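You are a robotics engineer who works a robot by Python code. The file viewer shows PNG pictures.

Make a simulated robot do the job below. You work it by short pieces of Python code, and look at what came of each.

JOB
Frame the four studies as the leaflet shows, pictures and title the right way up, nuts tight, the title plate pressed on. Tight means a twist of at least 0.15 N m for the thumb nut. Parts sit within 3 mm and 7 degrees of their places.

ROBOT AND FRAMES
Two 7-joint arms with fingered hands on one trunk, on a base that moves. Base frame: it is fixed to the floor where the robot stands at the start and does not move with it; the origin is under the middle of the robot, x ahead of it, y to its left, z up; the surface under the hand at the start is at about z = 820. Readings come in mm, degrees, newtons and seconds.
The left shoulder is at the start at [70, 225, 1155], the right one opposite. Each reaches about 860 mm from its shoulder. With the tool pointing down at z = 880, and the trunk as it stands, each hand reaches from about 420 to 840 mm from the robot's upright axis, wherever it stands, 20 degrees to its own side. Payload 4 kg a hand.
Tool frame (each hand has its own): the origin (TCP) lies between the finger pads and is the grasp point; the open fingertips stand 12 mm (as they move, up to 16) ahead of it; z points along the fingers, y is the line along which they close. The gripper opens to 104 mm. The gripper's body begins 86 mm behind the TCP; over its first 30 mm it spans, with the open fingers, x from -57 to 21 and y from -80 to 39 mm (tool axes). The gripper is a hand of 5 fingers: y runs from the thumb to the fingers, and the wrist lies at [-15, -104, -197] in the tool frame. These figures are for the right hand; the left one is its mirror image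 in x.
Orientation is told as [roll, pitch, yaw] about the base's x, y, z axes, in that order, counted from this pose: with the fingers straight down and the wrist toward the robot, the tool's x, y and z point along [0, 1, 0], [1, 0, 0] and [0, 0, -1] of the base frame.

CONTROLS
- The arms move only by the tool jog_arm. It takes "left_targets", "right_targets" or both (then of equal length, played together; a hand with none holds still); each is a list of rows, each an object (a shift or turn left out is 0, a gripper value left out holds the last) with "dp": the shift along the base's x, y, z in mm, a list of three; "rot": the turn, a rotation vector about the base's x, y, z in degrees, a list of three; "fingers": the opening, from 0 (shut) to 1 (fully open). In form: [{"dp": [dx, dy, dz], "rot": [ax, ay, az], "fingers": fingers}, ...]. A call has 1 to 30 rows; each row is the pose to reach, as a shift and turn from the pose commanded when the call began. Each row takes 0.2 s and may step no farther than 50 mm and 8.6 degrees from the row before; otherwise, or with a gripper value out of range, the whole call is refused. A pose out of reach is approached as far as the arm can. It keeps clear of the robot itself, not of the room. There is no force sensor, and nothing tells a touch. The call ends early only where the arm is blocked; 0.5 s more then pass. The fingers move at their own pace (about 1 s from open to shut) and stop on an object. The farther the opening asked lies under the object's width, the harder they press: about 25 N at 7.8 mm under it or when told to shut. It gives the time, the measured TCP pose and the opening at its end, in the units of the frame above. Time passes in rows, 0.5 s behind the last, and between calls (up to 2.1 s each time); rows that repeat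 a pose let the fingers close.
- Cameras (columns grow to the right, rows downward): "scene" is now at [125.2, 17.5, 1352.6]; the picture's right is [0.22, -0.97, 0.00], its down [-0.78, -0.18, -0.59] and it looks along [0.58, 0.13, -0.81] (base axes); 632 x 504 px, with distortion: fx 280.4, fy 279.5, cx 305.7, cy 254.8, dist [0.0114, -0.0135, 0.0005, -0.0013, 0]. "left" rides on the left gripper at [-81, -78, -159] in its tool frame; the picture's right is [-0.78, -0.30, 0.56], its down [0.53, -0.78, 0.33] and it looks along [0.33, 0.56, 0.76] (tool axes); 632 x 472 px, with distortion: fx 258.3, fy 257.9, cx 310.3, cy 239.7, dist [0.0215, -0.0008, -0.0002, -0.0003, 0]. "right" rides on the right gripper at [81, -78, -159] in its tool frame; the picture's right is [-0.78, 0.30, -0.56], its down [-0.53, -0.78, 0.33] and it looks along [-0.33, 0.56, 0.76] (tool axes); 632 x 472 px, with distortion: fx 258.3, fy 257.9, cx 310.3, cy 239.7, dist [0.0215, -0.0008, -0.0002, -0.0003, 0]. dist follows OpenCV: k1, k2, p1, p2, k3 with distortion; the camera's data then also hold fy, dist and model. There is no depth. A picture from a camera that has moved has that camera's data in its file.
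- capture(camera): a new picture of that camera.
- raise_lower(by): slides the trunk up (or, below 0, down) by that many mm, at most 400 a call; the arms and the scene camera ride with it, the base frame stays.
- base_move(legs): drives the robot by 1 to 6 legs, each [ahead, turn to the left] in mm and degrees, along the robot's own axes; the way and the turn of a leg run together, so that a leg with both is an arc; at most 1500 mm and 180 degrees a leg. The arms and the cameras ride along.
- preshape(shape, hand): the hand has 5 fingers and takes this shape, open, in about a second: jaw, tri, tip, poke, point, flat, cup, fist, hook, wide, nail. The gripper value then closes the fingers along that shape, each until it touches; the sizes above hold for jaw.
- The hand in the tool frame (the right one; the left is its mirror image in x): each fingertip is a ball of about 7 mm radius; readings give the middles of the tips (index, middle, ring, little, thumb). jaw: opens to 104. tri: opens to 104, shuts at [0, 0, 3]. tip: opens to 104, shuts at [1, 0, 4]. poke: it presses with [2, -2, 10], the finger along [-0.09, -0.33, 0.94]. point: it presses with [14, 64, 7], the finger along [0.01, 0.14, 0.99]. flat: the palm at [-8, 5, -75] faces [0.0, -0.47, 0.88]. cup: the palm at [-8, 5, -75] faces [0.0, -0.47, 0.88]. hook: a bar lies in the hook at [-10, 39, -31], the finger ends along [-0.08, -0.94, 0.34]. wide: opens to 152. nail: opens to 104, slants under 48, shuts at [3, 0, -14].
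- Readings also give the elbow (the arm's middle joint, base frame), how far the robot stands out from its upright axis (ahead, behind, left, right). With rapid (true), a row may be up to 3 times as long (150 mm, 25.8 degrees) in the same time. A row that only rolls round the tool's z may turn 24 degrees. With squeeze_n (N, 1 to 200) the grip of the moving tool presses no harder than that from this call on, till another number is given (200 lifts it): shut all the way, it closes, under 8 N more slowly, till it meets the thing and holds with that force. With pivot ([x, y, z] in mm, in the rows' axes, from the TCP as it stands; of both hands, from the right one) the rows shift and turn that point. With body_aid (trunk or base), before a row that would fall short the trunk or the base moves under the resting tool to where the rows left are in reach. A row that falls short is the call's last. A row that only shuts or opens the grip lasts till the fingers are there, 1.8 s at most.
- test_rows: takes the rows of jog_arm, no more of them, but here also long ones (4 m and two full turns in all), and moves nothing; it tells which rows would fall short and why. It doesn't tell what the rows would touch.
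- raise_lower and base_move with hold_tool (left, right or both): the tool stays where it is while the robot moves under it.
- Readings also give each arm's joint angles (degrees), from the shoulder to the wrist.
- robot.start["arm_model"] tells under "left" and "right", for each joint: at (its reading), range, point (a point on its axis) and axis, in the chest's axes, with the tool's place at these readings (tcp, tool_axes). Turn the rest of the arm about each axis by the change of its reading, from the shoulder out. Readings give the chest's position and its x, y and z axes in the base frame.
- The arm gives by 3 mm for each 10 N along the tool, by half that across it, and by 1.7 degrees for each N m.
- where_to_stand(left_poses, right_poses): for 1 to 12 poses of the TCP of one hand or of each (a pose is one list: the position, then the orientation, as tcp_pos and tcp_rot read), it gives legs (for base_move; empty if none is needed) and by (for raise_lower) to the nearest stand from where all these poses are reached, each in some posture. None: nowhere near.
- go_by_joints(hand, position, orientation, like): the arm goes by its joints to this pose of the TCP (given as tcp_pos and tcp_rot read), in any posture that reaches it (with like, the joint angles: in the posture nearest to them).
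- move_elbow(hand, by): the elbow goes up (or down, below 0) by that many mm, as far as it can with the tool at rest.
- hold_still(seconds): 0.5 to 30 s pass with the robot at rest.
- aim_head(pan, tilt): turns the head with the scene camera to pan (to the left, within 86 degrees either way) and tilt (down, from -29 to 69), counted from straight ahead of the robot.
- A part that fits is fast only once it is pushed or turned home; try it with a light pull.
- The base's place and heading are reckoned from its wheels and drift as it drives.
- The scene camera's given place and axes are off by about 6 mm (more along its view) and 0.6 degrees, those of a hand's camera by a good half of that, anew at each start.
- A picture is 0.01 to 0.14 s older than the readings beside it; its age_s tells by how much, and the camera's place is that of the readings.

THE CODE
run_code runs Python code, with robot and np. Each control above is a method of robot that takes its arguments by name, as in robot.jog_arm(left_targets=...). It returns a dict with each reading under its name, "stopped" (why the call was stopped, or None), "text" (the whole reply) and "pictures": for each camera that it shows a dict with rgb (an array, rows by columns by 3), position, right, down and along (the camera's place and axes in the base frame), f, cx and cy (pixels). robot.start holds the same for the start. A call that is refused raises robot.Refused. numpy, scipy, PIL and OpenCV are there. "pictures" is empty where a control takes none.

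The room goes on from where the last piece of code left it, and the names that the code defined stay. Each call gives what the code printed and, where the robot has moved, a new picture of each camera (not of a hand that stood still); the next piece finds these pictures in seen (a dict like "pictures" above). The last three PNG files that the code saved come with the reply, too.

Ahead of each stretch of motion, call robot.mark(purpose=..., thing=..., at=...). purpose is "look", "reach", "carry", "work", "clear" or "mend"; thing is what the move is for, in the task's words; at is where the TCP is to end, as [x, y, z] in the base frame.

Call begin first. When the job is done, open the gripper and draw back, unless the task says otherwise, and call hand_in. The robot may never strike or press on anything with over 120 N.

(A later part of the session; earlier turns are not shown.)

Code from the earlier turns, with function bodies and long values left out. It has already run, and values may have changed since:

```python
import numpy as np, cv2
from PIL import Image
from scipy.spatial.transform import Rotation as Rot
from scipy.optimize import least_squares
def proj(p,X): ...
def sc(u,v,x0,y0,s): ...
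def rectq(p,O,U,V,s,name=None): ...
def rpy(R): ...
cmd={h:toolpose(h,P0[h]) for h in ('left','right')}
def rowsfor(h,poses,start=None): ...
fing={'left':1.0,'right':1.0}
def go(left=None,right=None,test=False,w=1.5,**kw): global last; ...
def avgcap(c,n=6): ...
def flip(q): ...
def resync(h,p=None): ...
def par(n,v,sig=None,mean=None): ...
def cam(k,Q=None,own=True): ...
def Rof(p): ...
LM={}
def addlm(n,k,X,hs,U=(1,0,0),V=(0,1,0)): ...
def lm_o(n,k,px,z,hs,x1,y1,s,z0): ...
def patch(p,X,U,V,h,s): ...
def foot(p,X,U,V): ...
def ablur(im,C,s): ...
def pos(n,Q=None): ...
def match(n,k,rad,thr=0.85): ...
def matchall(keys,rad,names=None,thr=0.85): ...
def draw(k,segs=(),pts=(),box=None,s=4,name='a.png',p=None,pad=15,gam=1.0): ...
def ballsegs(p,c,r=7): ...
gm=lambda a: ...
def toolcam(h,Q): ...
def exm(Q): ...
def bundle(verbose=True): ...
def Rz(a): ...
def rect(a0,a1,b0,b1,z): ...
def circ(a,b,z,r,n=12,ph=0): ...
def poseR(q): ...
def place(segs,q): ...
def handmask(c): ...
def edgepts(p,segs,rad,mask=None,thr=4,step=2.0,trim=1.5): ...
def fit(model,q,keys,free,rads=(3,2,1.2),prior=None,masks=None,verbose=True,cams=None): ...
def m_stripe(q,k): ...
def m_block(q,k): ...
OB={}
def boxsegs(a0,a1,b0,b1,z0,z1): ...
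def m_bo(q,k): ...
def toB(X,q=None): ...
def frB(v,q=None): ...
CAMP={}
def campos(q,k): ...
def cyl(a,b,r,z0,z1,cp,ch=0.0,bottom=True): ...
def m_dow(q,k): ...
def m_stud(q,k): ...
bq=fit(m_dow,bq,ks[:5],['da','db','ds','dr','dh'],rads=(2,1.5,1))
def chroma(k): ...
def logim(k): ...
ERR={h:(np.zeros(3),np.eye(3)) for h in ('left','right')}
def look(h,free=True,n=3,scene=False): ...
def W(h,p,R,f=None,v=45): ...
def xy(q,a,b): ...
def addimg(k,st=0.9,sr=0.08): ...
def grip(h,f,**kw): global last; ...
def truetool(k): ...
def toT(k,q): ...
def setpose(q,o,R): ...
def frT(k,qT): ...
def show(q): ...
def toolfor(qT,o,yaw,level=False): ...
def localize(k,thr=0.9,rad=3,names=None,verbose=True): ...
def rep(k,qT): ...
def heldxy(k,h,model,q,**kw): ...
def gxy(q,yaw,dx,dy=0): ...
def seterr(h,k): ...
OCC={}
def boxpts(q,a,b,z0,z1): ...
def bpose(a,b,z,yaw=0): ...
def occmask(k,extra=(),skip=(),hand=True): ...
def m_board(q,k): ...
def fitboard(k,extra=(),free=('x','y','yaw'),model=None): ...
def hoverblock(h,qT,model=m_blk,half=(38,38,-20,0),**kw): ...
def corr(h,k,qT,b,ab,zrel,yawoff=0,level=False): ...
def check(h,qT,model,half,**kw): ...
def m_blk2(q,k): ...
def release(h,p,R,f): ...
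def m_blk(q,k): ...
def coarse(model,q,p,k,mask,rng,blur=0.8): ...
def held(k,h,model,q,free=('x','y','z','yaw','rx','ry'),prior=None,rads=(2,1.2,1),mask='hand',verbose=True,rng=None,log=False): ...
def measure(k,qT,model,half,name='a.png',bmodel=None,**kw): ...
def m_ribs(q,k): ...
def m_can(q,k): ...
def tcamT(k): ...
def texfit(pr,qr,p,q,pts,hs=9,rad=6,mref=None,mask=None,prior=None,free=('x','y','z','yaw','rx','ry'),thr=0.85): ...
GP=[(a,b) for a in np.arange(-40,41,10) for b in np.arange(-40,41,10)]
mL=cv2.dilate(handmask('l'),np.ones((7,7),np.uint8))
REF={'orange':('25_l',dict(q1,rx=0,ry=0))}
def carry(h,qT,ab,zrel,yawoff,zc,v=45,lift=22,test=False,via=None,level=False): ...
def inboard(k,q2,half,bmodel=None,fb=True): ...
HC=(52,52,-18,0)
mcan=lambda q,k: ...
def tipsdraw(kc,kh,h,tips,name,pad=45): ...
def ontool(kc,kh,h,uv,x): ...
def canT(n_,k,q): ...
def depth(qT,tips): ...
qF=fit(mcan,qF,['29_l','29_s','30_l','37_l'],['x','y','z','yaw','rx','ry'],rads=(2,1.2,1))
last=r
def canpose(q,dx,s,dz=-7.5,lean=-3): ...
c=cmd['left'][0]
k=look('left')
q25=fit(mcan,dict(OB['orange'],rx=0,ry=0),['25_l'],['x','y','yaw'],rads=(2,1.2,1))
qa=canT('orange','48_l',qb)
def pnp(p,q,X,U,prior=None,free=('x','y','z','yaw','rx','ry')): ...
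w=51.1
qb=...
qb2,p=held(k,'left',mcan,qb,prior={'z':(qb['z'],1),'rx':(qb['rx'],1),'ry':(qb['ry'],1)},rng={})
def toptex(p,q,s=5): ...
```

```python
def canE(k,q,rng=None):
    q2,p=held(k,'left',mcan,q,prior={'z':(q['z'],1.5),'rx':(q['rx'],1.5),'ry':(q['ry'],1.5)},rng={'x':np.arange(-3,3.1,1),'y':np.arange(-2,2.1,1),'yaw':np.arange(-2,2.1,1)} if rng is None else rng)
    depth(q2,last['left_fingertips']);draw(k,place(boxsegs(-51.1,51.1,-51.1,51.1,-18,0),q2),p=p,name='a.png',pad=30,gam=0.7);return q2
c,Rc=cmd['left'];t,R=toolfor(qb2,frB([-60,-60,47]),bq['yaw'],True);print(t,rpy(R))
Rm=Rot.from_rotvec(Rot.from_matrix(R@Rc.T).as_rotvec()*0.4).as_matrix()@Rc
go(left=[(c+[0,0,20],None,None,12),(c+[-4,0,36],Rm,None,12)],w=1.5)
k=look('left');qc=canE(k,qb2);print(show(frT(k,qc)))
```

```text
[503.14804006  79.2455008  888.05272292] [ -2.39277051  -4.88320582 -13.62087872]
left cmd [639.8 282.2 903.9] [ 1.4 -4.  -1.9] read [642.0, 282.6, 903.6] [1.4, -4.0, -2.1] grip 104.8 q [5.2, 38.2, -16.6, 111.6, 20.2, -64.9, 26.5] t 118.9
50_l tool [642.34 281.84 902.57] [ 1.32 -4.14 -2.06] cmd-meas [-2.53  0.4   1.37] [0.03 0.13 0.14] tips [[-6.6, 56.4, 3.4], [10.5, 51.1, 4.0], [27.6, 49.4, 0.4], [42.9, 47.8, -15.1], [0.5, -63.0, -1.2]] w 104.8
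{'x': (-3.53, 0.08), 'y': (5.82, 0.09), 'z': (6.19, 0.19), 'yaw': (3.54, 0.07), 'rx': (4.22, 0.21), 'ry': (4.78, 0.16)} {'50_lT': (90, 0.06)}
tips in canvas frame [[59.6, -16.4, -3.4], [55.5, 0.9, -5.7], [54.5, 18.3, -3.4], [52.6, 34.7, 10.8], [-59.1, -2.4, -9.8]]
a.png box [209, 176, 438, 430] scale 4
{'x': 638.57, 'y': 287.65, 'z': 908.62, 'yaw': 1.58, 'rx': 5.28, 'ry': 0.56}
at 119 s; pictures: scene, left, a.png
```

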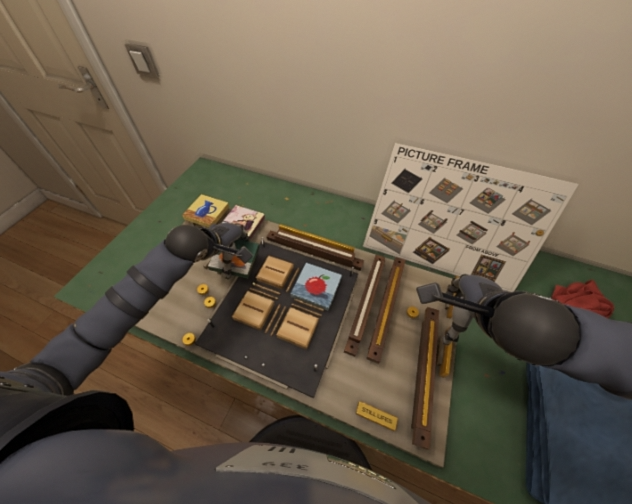

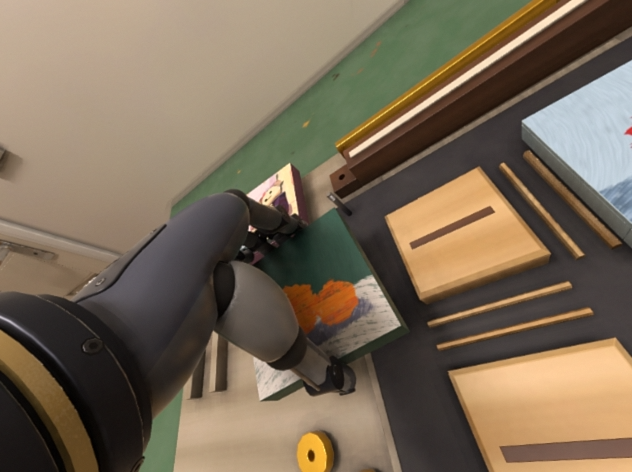

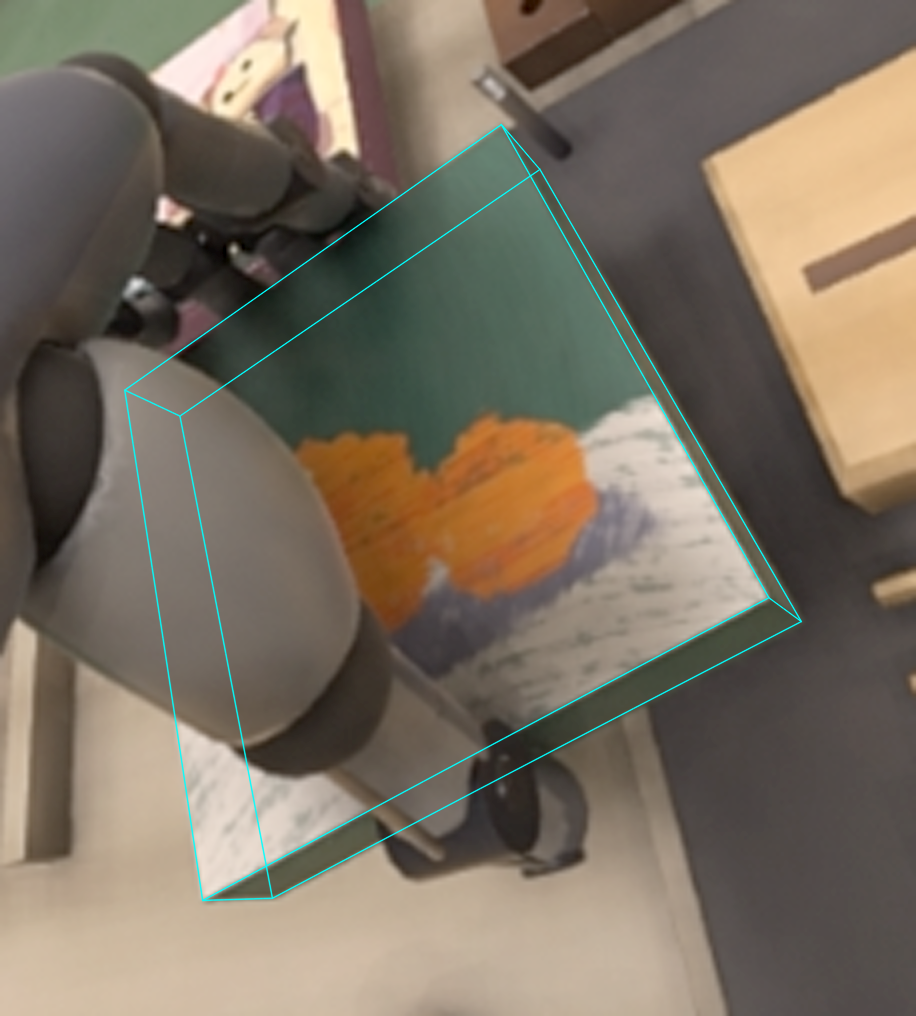

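```python
ERR['left']=(np.array([-1.2,-0.3,0.8]),np.eye(3))
qp=dict(qc,rx=qc['rx']+1,z=qc['z']-0.5)
t,R=toolfor(qp,frB([-60.5,-60,47]),bq['yaw'],True)
go(left=[W('left',[t[0]+10,t[1]+15,903],R,None,42),W('left',t,R,None,18)],w=1.5)
k=look('left');LM['sBR']['gone']=True;localize(k);qd=canE(k,qp)
b=inboard(k,qd,HC)
qq=fit(mcan,bpose(60,-60,24),[k,'50_l'],['x','y','z','yaw'],rads=(3,1.5,1),masks={k:occmask(k,[boxpts(frT(k,qd),*HC)],skip=['cTR','bTR']),'50_l':None});print('apple',toB([qq[a] for a in 'xyz']))
```

```text
left cmd [501.1  78.7 890.3] [ -4.9  -5.1 -13.1] read [502.2, 79.3, 890.4] [-4.9, -4.9, -13.3] grip 102.3 q [-8.2, 23.0, -35.2, 129.1, -3.4, -69.7, 32.6] t 121.1
51_l tool [503.22  78.44 889.45] [ -4.89  -4.98 -13.21] cmd-meas [-2.13  0.25  0.82] [-0.06 -0.08  0.15] tips [[-5.9, 54.3, 3.9], [11.8, 49.0, 3.2], [27.6, 49.4, 0.4], [43.2, 47.8, -15.2], [-0.1, -63.0, 0.0]] w 102.3
51_l loc [-1.62  0.01  0.53  0.04  0.04 -0.02] [0.19 0.29 0.4 ] ['n4', 'h4', 'w2', 'w4', 'h5', 'h6', 'w5', 'w6', 'lf5'] 0.33
{'x': (-3.55, 0.08), 'y': (5.28, 0.09), 'z': (5.33, 0.19), 'yaw': (3.94, 0.07), 'rx': (7.71, 0.26), 'ry': (5.08, 0.19)} {'51_lT': (82, 0.07)}
tips in canvas frame [[57.5, -15.5, -2.1], [53.4, 2.4, -4.2], [54.7, 18.3, -3.4], [52.7, 36.0, 9.9], [-59.0, -2.7, -10.3]]
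a.png box [208, 178, 439, 430] scale 4
{'x': (568.71, 0.08), 'y': (135.03, 0.06), 'yaw': (-9.93, 0.02)} {'51_l': (92, 0.25)}
part in board [-60.07 -61.3   47.18] yaw 0.17 tilt 2.54 0.47 | by landmarks [-61.18 -61.15  47.18]
{'x': (620.07, 0.15), 'y': (64.6, 0.08), 'z': (870.46, 0.16), 'yaw': (-10.06, 0.07)} {'51_l': (61, 0.21), '50_l': (56, 0.09)}
apple [ 61.61491514 -60.31187214  23.15521282]
at 121 s; pictures: scene, left, a.png
```

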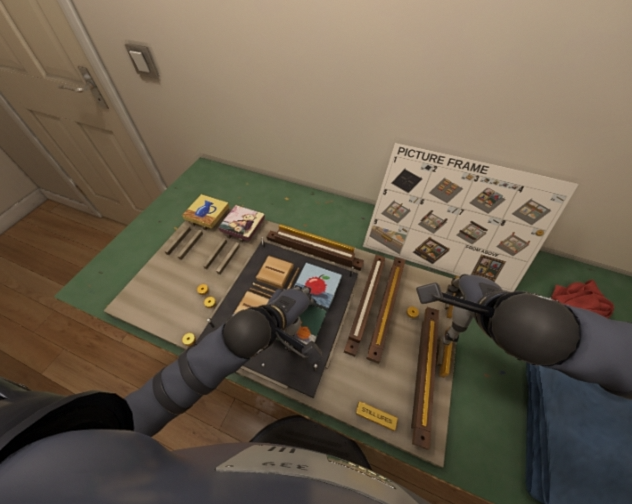

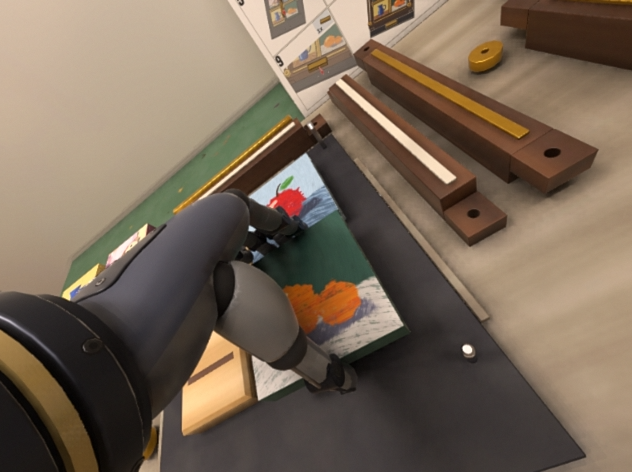

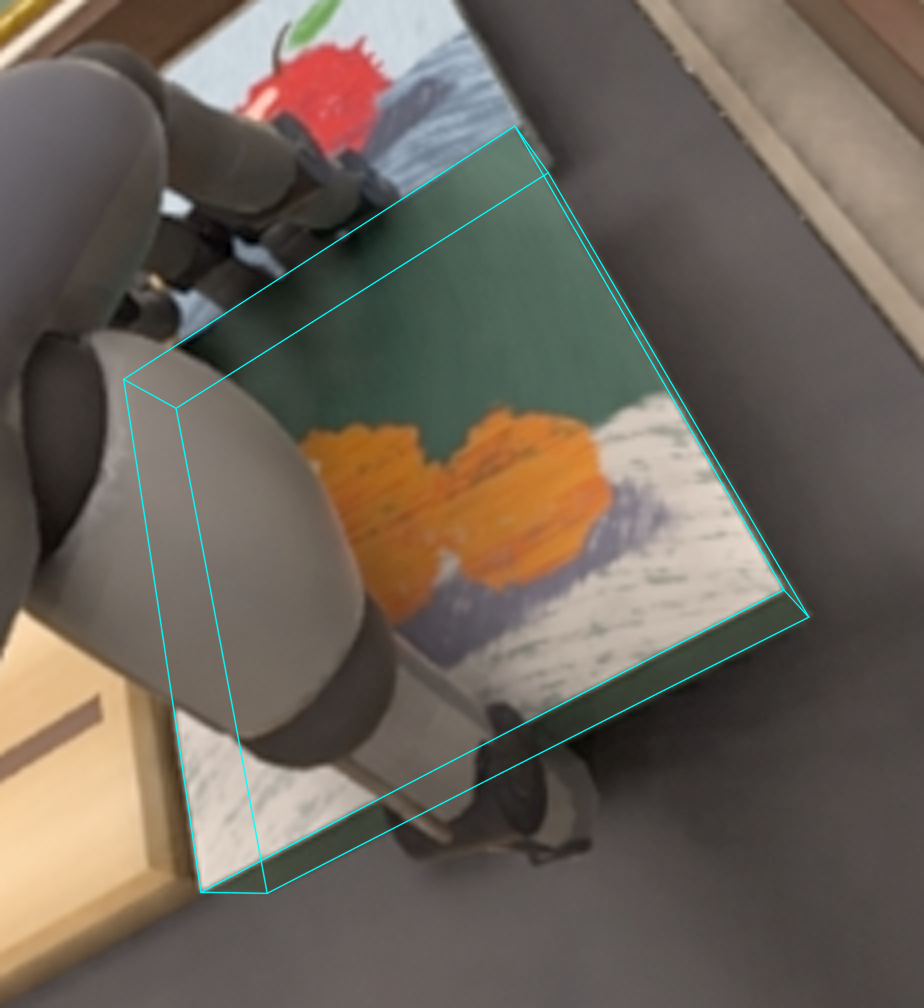

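```python
qp=dict(qd,rx=qd['rx']+0.8)
p_,R_=corr('left',k,qp,dict(bq,x=569.3,y=134.8),(-60,-60),23.5,level=True)
go(left=[(p_+[0,0,18],R_,None,8),(p_+[0,0,-0.5],R_,None,6)],w=0.8)
k=look('left',free=False);localize(k);qe=canE(k,qp)
b=inboard(k,qe,HC)
```

```text
left cmd [501.9  79.5 866.5] [ -8.3  -5.7 -12.9] read [503.2, 80.7, 866.2] [-8.1, -5.6, -13.1] grip 102.3 q [-10.5, 24.5, -33.7, 125.5, -1.0, -61.6, 33.7] t 122.4
52_l tool [502.68  78.37 866.37] [ -8.24  -5.5  -12.97] cmd-meas [-0.76  1.13  0.11] [-0.07 -0.21  0.04] tips [[-5.9, 54.3, 3.9], [11.8, 49.0, 3.2], [27.6, 49.4, 0.4], [43.2, 47.8, -15.2], [-0.1, -63.0, 0.0]] w 102.3
52_l loc [-0.86  2.21  0.18  0.01  0.02  0.01] [0.19 0.31 0.38] ['w1', 'h4', 'w2', 'w4', 'h5', 'h6', 'w5', 'lf5'] 0.28
{'x': (-3.58, 0.1), 'y': (5.11, 0.09), 'z': (5.66, 0.2), 'yaw': (3.68, 0.07), 'rx': (7.77, 0.3), 'ry': (4.83, 0.24)} {'52_lT': (87, 0.07)}
tips in canvas frame [[57.7, -15.2, -2.7], [53.5, 2.7, -4.8], [54.6, 18.7, -4.0], [52.7, 36.3, 9.2], [-58.9, -2.8, -10.4]]
a.png box [208, 178, 439, 430] scale 4
{'x': (569.02, 0.07), 'y': (134.73, 0.06), 'yaw': (-10.06, 0.02)} {'52_l': (118, 0.43)}
part in board [-60.51 -58.97  23.71] yaw 0.05 tilt -0.77 -0.17 | by landmarks [-61.4  -58.9   23.71]
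at 122 s; pictures: scene, left, a.png
```

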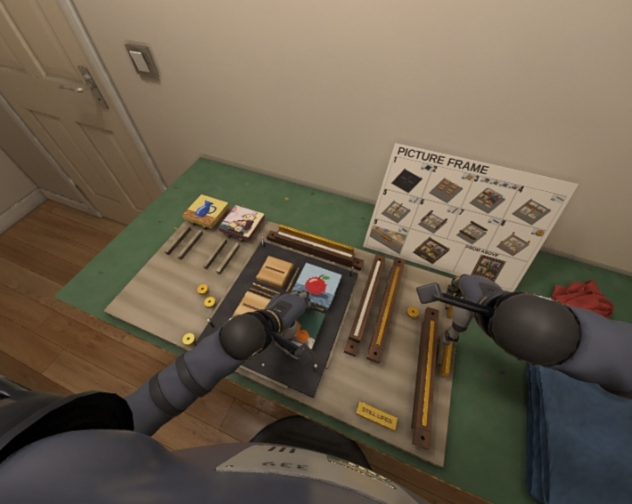

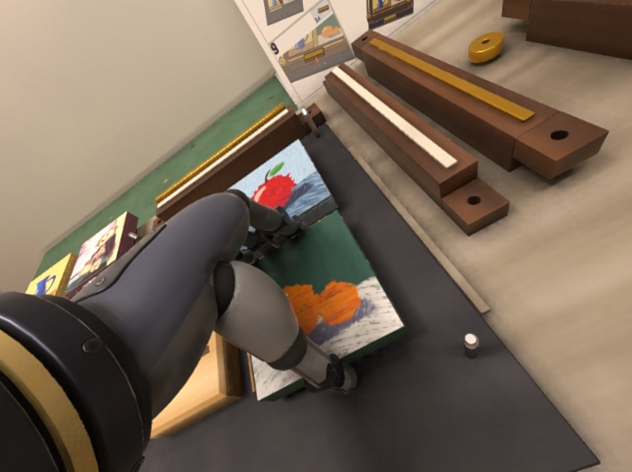

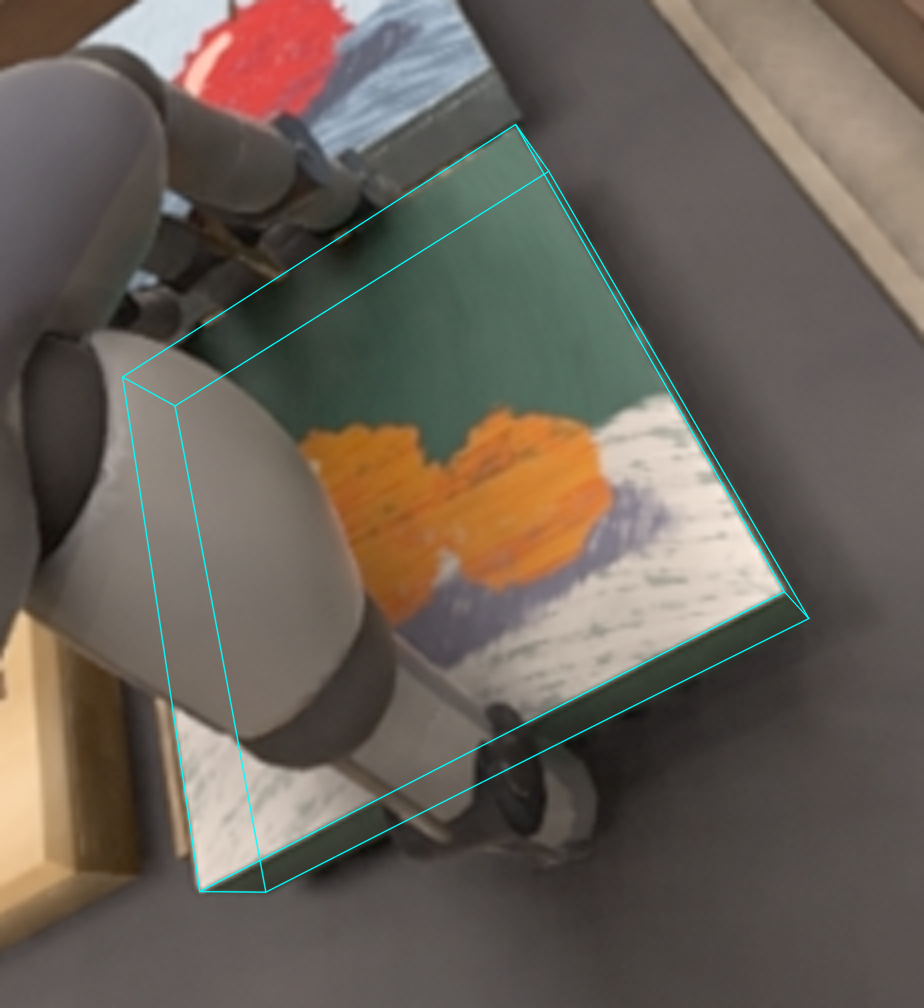

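```python
OCC['cBR']=boxpts(bpose(-60,-60,24),52,52,-18,0)
robot.mark(purpose='clear',thing='study of the oranges',at=[*map(float,p_[:2]),905])
c,Rc=cmd['left'];u=Rz(bq['yaw'])@[1,0,0]
rows=rowsfor('left',[(c-2.5*u,Rc,0.68),(c-5.5*u,Rc,0.72),(c-5.5*u,Rc,0.72)])
last=robot.jog_arm(left_targets=rows);cmd['left']=(c-5.5*u,Rc);fing['left']=0.72;print(last['left_fingertips'])
qo=dict(OB['owl'],rx=0,ry=0)
t,R=canpose(qo,-4,-4,-8.5,-2.5);c=cmd['left'][0]
robot.mark(purpose='reach',thing='pink study',at=[*map(float,t)])
ERR['left']=(np.array([-1.2,-0.7,0.7]),np.eye(3))
go(left=[(c+[0,0,22],Rc,None,10),(c+[15,12,58],Rc,None,30),W('left',t+[-20,-18,65],R,0.84,45),W('left',t+[0,0,42],R,None,22),W('left',t+[0,0,22],R,None,12)])
k=look('left',scene=True);localize(k)
q1=fit(mcan,qo,[k],['x','y','yaw'],rads=(3,1.5,1));REF['owl']=(k,q1)
depth(toT(k,q1),last['left_fingertips']);draw(k,place(mcan(q1,k),q1),name='a.png');
```

```text
[[-5.5, 58.4, 2.6], [10.8, 54.8, 3.9], [27.0, 53.7, -0.2], [43.3, 51.2, -15.8], [-0.1, -63.0, 0.0]]
left cmd [780.8 326.5 886.2] [ 0.  -2.5 -9.8] read [780.0, 328.7, 886.3] [0.0, -2.3, -10.3] grip 122.0 q [31.6, 32.7, -23.0, 71.8, 40.4, -54.3, -2.2] t 127.5
53_l tool [780.8  327.64 886.04] [ -0.02  -2.17 -10.19] cmd-meas [ 0.02 -1.14  0.19] [-0.04 -0.33  0.34] tips [[-5.8, 68.2, -1.7], [10.7, 71.3, -3.6], [27.8, 71.0, -7.0], [42.9, 67.8, -28.0], [-0.8, -71.1, -4.8]] w 122.0
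53_l loc [ 0.22  0.86 -0.29  0.01  0.01  0.01] [0.35 0.29 0.61] ['h1', 'w1', 'sp1'] 0.23
{'x': (787.26, 0.09), 'y': (330.76, 0.05), 'yaw': (-9.89, 0.08)} {'53_l': (80, 0.12)}
tips in canvas frame [[62.3, -9.4, 18.0], [65.4, 7.1, 20.0], [65.0, 24.2, 23.4], [61.1, 39.3, 44.2], [-77.0, -3.7, 15.8]]
a.png box [243, 189, 419, 393] scale 5
at 128 s; pictures: scene, left, a.png
```

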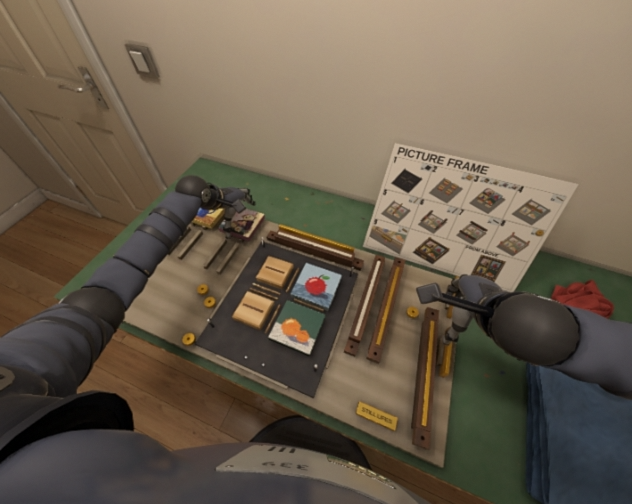

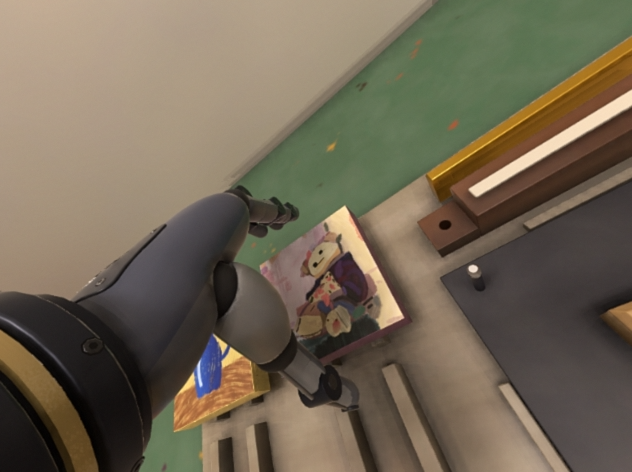

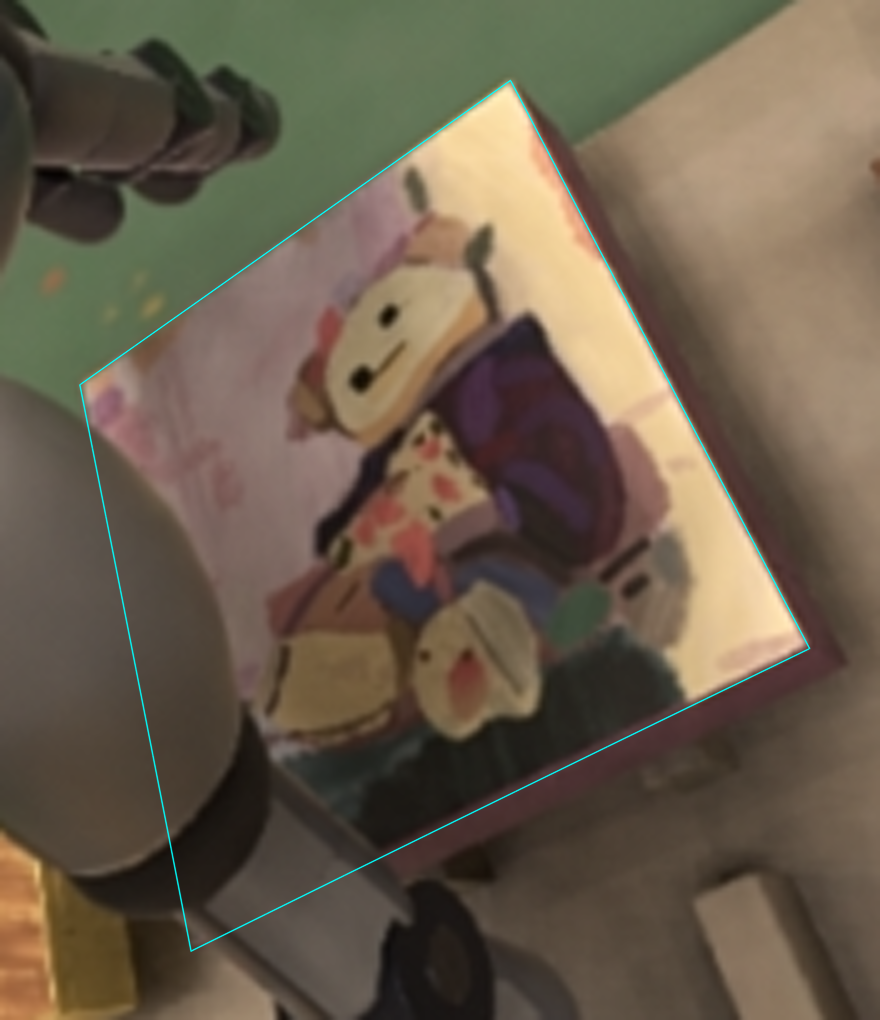

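```python
def pickcan(n_,k,q1,dx=-4):
    seterr('left',k);t,R=canpose(q1,dx,-4,-8.5,-2.5)
    go(left=[W('left',t+[0,0,18],R,None,5),W('left',t,R,None,8)],w=1)
    print(last['left_fingertips'])
    grip('left',0,squeeze_n=3);LM[n_]['gone']=True
    k=look('left',free=False);localize(k)
    qa=canE(k,toT(k,q1),{'x':np.arange(-8,3.1,1),'y':np.arange(-2,2.1,1),'yaw':np.arange(-4,4.1,1)});print(show(frT(k,qa)))
    c=cmd['left'][0];go(left=[(c+[0,0,1],None,None,0.7),(c+[0,0,9],None,None,4)],w=0.8)
    k=look('left');qb=canE(k,qa);print(show(frT(k,qb)))
    return k,qa,qb
k,qa,qb=pickcan('owl',k,q1)
```

```text
left cmd [782.5 325.5 864. ] [ 0.  -2.8 -9.6] read [782.6, 326.0, 862.4] [0.1, -2.7, -9.6] grip 122.0 q [30.9, 31.2, -23.4, 68.6, 39.3, -50.7, -2.8] t 129.0
[[-5.8, 68.2, -1.7], [10.7, 71.3, -3.6], [27.8, 71.0, -7.0], [42.9, 67.8, -28.0], [-0.8, -71.1, -4.8]]
left grip 112.3 [[-6.4, 55.0, 3.6], [11.0, 55.9, 3.5], [28.3, 55.1, -0.5], [42.7, 54.0, -18.4], [0.3, -69.7, -4.6]] [784.0, 326.4, 865.0] None t 130.1
54_l tool [782.26 327.02 862.97] [ 0.27 -2.72 -9.64] cmd-meas [ 0.2  -1.55  1.05] [-0.27 -0.08  0.06] tips [[-6.4, 55.0, 3.6], [11.0, 55.9, 3.5], [28.3, 55.1, -0.5], [42.7, 54.0, -18.4], [0.3, -69.7, -4.6]] w 112.3
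54_l loc [ 0.23 -0.29  0.83 -0.05 -0.04 -0.01] [0.34 0.27 0.57] ['h1', 'w1', 'sp1'] 0.2
{'x': (-2.53, 0.11), 'y': (6.97, 0.14), 'z': (5.94, 0.28), 'yaw': (-2.0, 0.09), 'rx': (0.74, 0.3), 'ry': (2.4, 0.35)} {'54_lT': (72, 0.05)}
tips in canvas frame [[58.3, -11.5, -7.0], [58.6, 6.0, -7.1], [57.0, 23.3, -3.4], [54.7, 37.9, 14.3], [-66.8, -9.1, -4.0]]
a.png box [212, 174, 433, 423] scale 4
{'x': 780.99, 'y': 333.91, 'z': 869.65, 'yaw': -11.63, 'rx': 1.06, 'ry': -0.36}
left cmd [782.5 325.5 873. ] [ 0.  -2.8 -9.6] read [782.4, 327.4, 873.1] [0.4, -2.8, -9.7] grip 104.2 q [31.1, 31.8, -23.2, 70.0, 39.3, -52.0, -2.2] t 132.0
55_l tool [783.06 328.75 872.15] [ 0.25 -2.66 -9.6 ] cmd-meas [-0.6  -3.28  0.86] [-0.26 -0.14  0.03] tips [[-4.9, 51.0, 4.8], [11.4, 46.2, 3.8], [27.8, 46.7, 0.0], [42.9, 46.1, -15.1], [-0.8, -67.9, -3.4]] w 104.2
{'x': (-6.25, 0.14), 'y': (4.46, 0.28), 'z': (7.54, 0.66), 'yaw': (-1.16, 0.09), 'rx': (-0.84, 0.49), 'ry': (3.67, 0.28)} {'55_lT': (62, 0.09)}
tips in canvas frame [[58.1, -8.1, -8.8], [52.9, 8.1, -7.9], [52.8, 24.5, -3.8], [51.0, 39.3, 11.4], [-61.1, -6.4, -8.2]]
a.png box [215, 174, 440, 429] scale 4
{'x': 777.29, 'y': 334.21, 'z': 879.41, 'yaw': -10.74, 'rx': -0.54, 'ry': 1.01}
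at 132 s; pictures: scene, left, a.png
```

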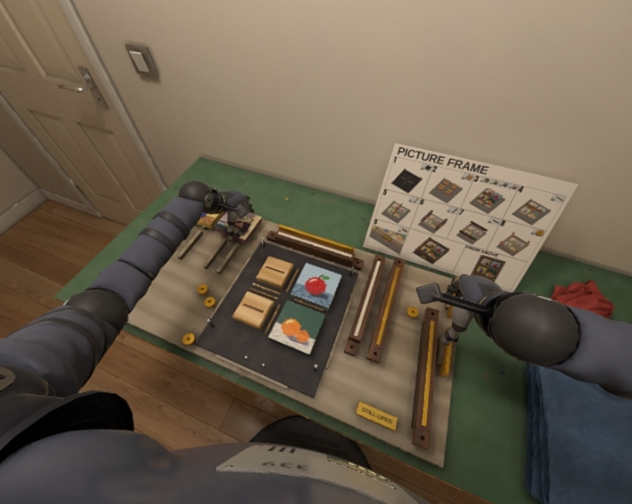

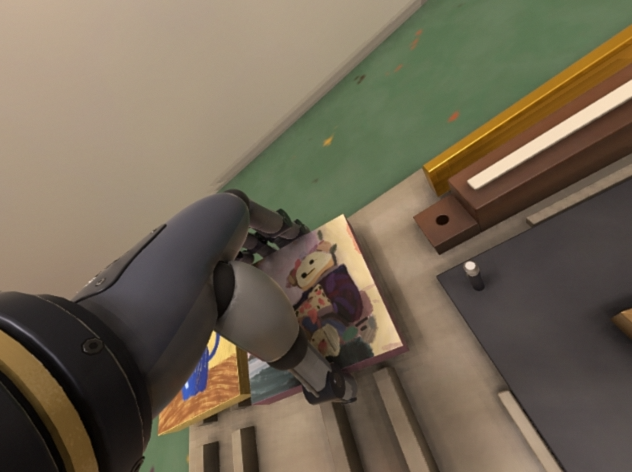

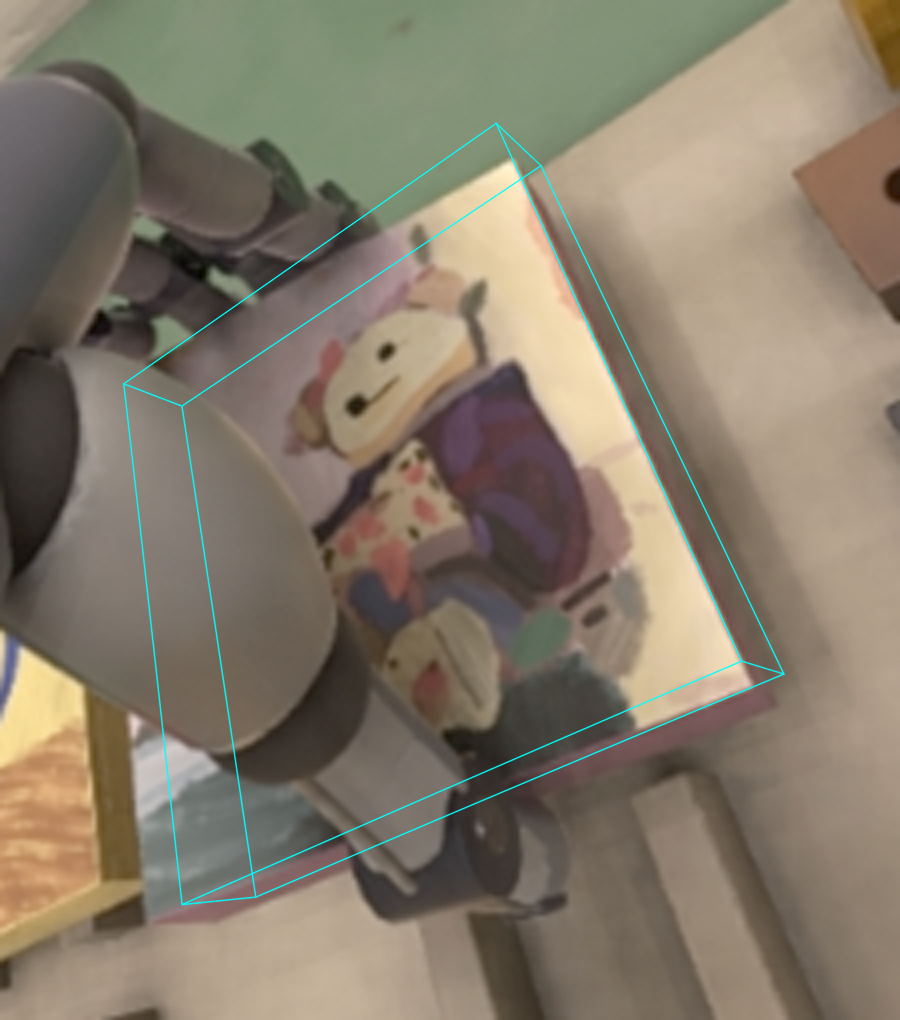

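```python
localize(k)
qb=pnp(tcamT(k),dict(qb,rx=0,ry=0,z=3),[(w,-w,0),(-w,-w,0),(-w,w,0),(-w,-w,-18)],np.array([sc(*a,215,174,4) for a in [(513,160),(752,686),(147,920),(776,706)]]))
qb=canE(k,qb,{});print(show(frT(k,qb)))
kr,qr=REF['owl'];texfit(cam(kr),qr,tcamT(k),qb,GP,mref=mL,mask=mL,prior={'z':(qb['z'],2)});
```

```text
55_l loc [-0.68 -1.23  0.04 -0.06  0.02 -0.03] [0.34 0.27 0.59] ['h1', 'w1', 'sp1'] 0.23
pnp {'x': -7.94, 'y': 6.31, 'z': 5.96, 'yaw': -1.16, 'rx': 7.54, 'ry': 4.56} [ 0.4 -0.1 -0.1  0.2  0.   0.2 -0.1 -0.4]
{'x': (-8.31, 0.08), 'y': (6.11, 0.08), 'z': (6.84, 0.19), 'yaw': (-0.86, 0.07), 'rx': (7.29, 0.23), 'ry': (4.92, 0.2)} {'55_lT': (94, 0.07)}
tips in canvas frame [[60.2, -10.9, -5.2], [55.1, 5.3, -6.7], [55.1, 22.1, -5.0], [52.9, 38.9, 8.0], [-59.0, -8.8, -7.5]]
a.png box [209, 183, 439, 434] scale 4
{'x': 774.89, 'y': 334.76, 'z': 878.56, 'yaw': -10.47, 'rx': 7.52, 'ry': 2.27}
tex 19 {'x': (-8.98, 0.3), 'y': (5.72, 0.2), 'z': (8.24, 0.55), 'yaw': (-0.68, 0.16), 'rx': (7.79, 0.51), 'ry': (5.26, 0.45)} res 0.23
at 132 s; pictures: a.png
```

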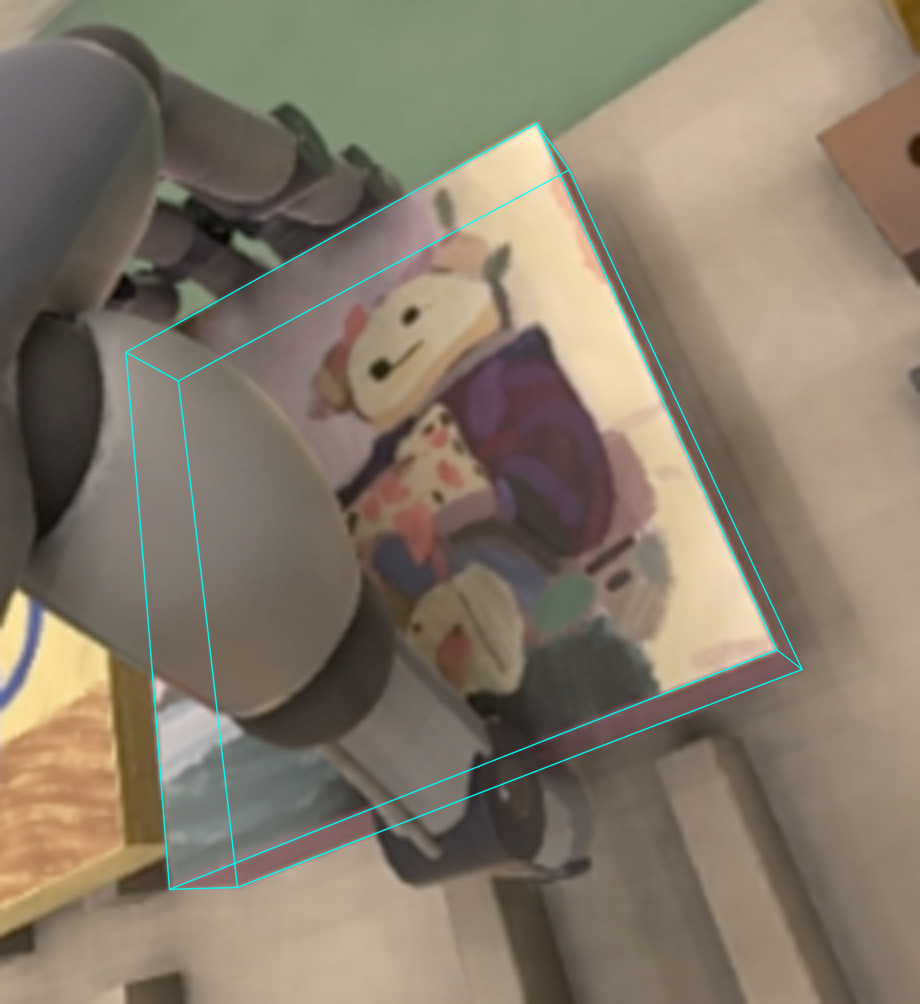

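```python
def canB(n_,k,q):
    p=tcamT(k);CAMP[k+'T']=p['position'];kr,qr=REF[n_]
    q=texfit(cam(kr),qr,p,q,GP,rad=8,mref=mL,mask=mL,prior={'z':(q['z'],2),'rx':(q['rx'],4),'ry':(q['ry'],4)})
    return canE(k,q,{})
robot.mark(purpose='carry',thing='pink study to the far left block',at=[*map(float,frB([66,55,18]))])
c,Rc=cmd['left'];t,R=toolfor(qb,frB([60,60,47]),bq['yaw'],True);print(t,rpy(R))
go(left=[(c+[0,0,6],None,None,6),(c+[0,0,16],R,None,6)],w=1.2)
k=look('left');qc=canB('owl',k,qb);print(show(frT(k,qc)))
```

```text
[646.92494945 175.22536458 889.0148805 ] [-7.38619484 -4.76891549 -8.46843766]
left cmd [782.5 325.5 889. ] [-7.4 -4.8 -8.5] read [783.8, 326.8, 889.6] [-7.2, -4.6, -8.7] grip 104.2 q [30.7, 32.9, -19.8, 69.5, 48.5, -51.9, -5.4] t 133.3
56_l tool [783.39 327.44 889.48] [-7.2  -4.67 -8.63] cmd-meas [-0.92 -1.97 -0.47] [-0.19 -0.07  0.15] tips [[-4.9, 51.0, 4.8], [11.4, 46.2, 3.8], [27.8, 46.4, 0.2], [42.9, 46.1, -15.1], [-0.8, -67.9, -3.4]] w 104.2
tex 19 {'x': (-8.42, 0.31), 'y': (6.38, 0.21), 'z': (6.88, 0.55), 'yaw': (-0.7, 0.16), 'rx': (6.22, 0.51), 'ry': (4.49, 0.46)} res 0.24
{'x': (-7.72, 0.09), 'y': (6.43, 0.1), 'z': (6.07, 0.21), 'yaw': (-0.97, 0.07), 'rx': (6.65, 0.31), 'ry': (4.33, 0.28)} {'56_lT': (93, 0.11)}
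tips in canvas frame [[59.6, -11.0, -5.2], [54.4, 5.2, -6.4], [54.1, 21.9, -4.8], [52.4, 38.6, 8.6], [-59.7, -9.0, -6.2]]
a.png box [210, 182, 438, 433] scale 4
{'x': 776.43, 'y': 335.72, 'z': 894.05, 'yaw': -10.14, 'rx': -0.45, 'ry': -0.5}
at 133 s; pictures: scene, left, a.png
```

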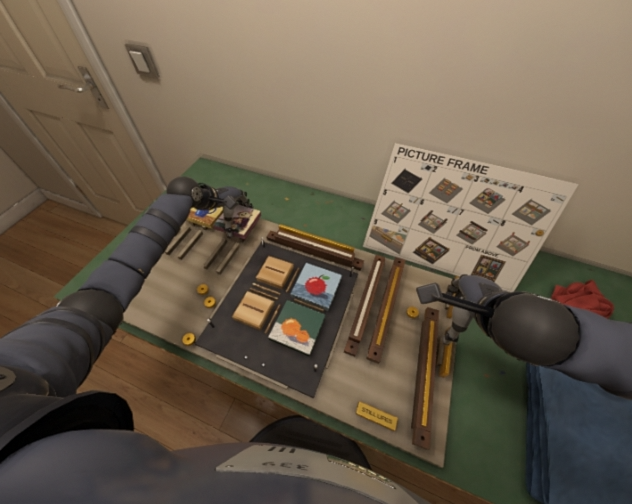

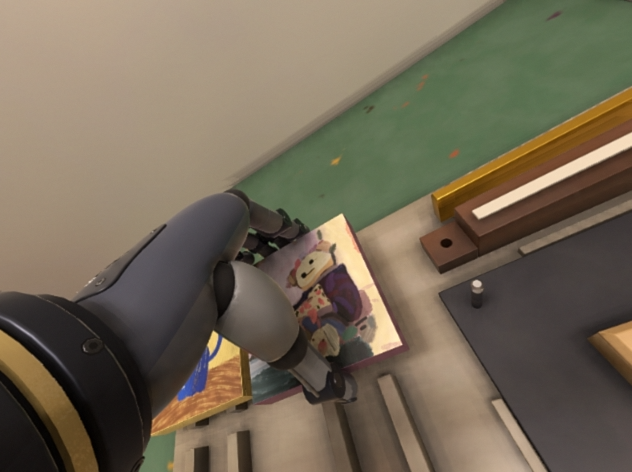

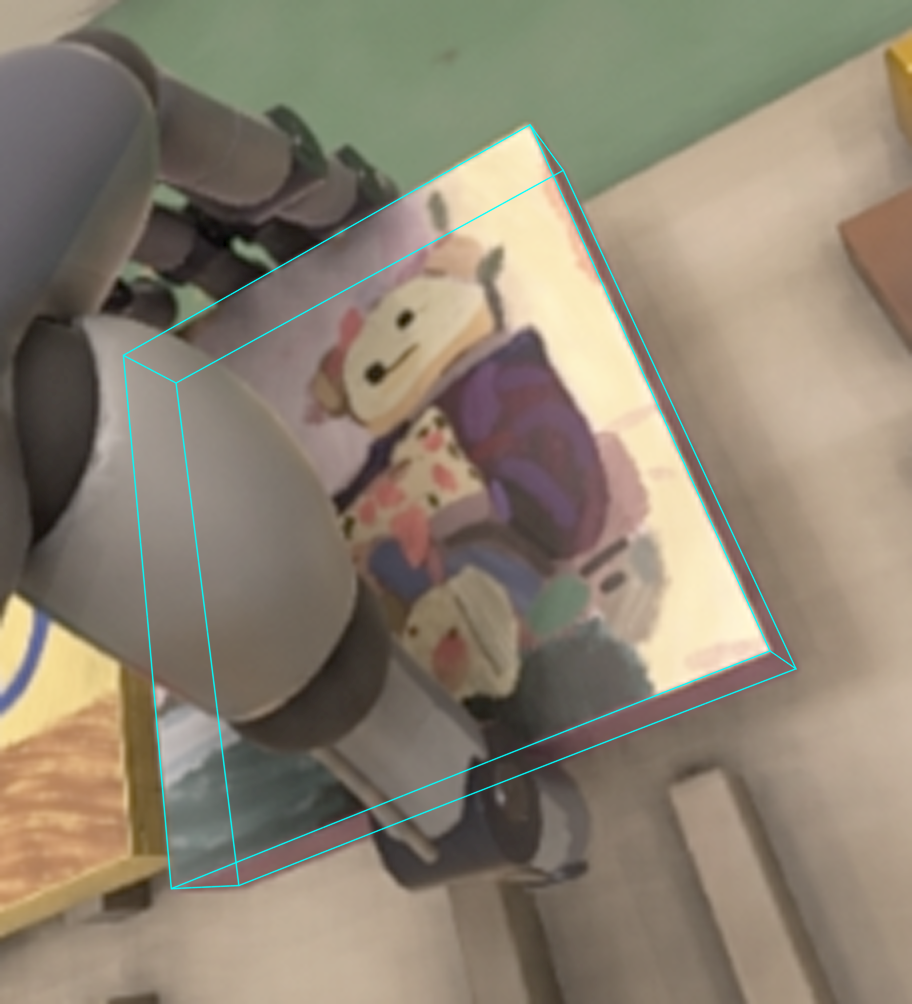

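```python
ERR['left']=(np.array([-1.0,-0.7,0.5]),np.eye(3))
t,R=toolfor(qc,frB([60,60,46]),bq['yaw'],True);c=cmd['left'][0]
go(left=[W('left',[c[0]-3,c[1]-3,908],R,None,22),W('left',[c[0]-25,c[1]-25,914],R,None,38),W('left',[t[0]+8,t[1]+8,912],R,None,42),W('left',[t[0],t[1],900],R,None,22),W('left',t,R,None,16)],w=1.3)
k=look('left');LM['sTL']['gone']=True;localize(k);qd=canB('owl',k,qc)
b=inboard(k,qd,HC)
for nm,ab in (('apple',(60,-60)),('orange',(-60,-60))):
    qq=fit(mcan,bpose(*ab,23.5),[k],['x','y','yaw'],rads=(3,1.5,1));print(nm,toB([qq[a] for a in 'xyz'],b))
```

```text
left cmd [645.2 174.5 889.1] [-6.7 -4.2 -8.5] read [645.9, 175.5, 888.8] [-6.8, -3.9, -8.6] grip 104.2 q [9.2, 29.0, -23.9, 108.7, 21.0, -63.1, 25.3] t 135.4
57_l tool [644.69 174.43 888.23] [-6.89 -3.98 -8.53] cmd-meas [0.52 0.04 0.88] [ 0.12 -0.22  0.06] tips [[-5.8, 49.4, 5.5], [11.4, 46.2, 3.8], [28.0, 47.4, -0.2], [42.9, 46.1, -15.1], [-0.8, -67.9, -3.4]] w 104.2
57_l loc [ 0.03  0.35  1.32 -0.03 -0.04 -0.01] [0.55 0.57 0.57] ['h2', 'w3'] 0.38
tex 19 {'x': (-8.87, 0.3), 'y': (5.86, 0.2), 'z': (7.42, 0.54), 'yaw': (-0.69, 0.16), 'rx': (7.64, 0.49), 'ry': (5.29, 0.44)} res 0.14
{'x': (-8.22, 0.08), 'y': (6.24, 0.09), 'z': (6.0, 0.19), 'yaw': (-0.69, 0.07), 'rx': (7.47, 0.25), 'ry': (5.27, 0.22)} {'57_lT': (93, 0.07)}
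tips in canvas frame [[58.6, -12.0, -4.6], [55.0, 5.2, -5.5], [55.7, 22.2, -3.6], [52.8, 38.8, 9.0], [-59.1, -8.7, -7.0]]
a.png box [210, 184, 439, 434] scale 4
{'x': (569.33, 0.02), 'y': (134.26, 0.04), 'yaw': (-9.83, 0.01)} {'57_l': (246, 0.19)}
part in board [58.79 59.42 46.91] yaw -0.03 tilt 0.62 1.13 | by landmarks [58.26 59.08 46.91]
{'x': (618.25, 0.03), 'y': (64.05, 0.03), 'yaw': (-10.15, 0.04)} {'57_l': (154, 0.09)}
apple [ 60.19146726 -60.83317688  23.5       ]
{'x': (505.27, 647.45), 'y': (106.96, 3694.79), 'yaw': (-9.91, 0.1)} {'57_l': (28, 0.07)}
orange [-58.45873194 -37.82969495  23.5       ]
at 135 s; pictures: scene, left, a.png
```

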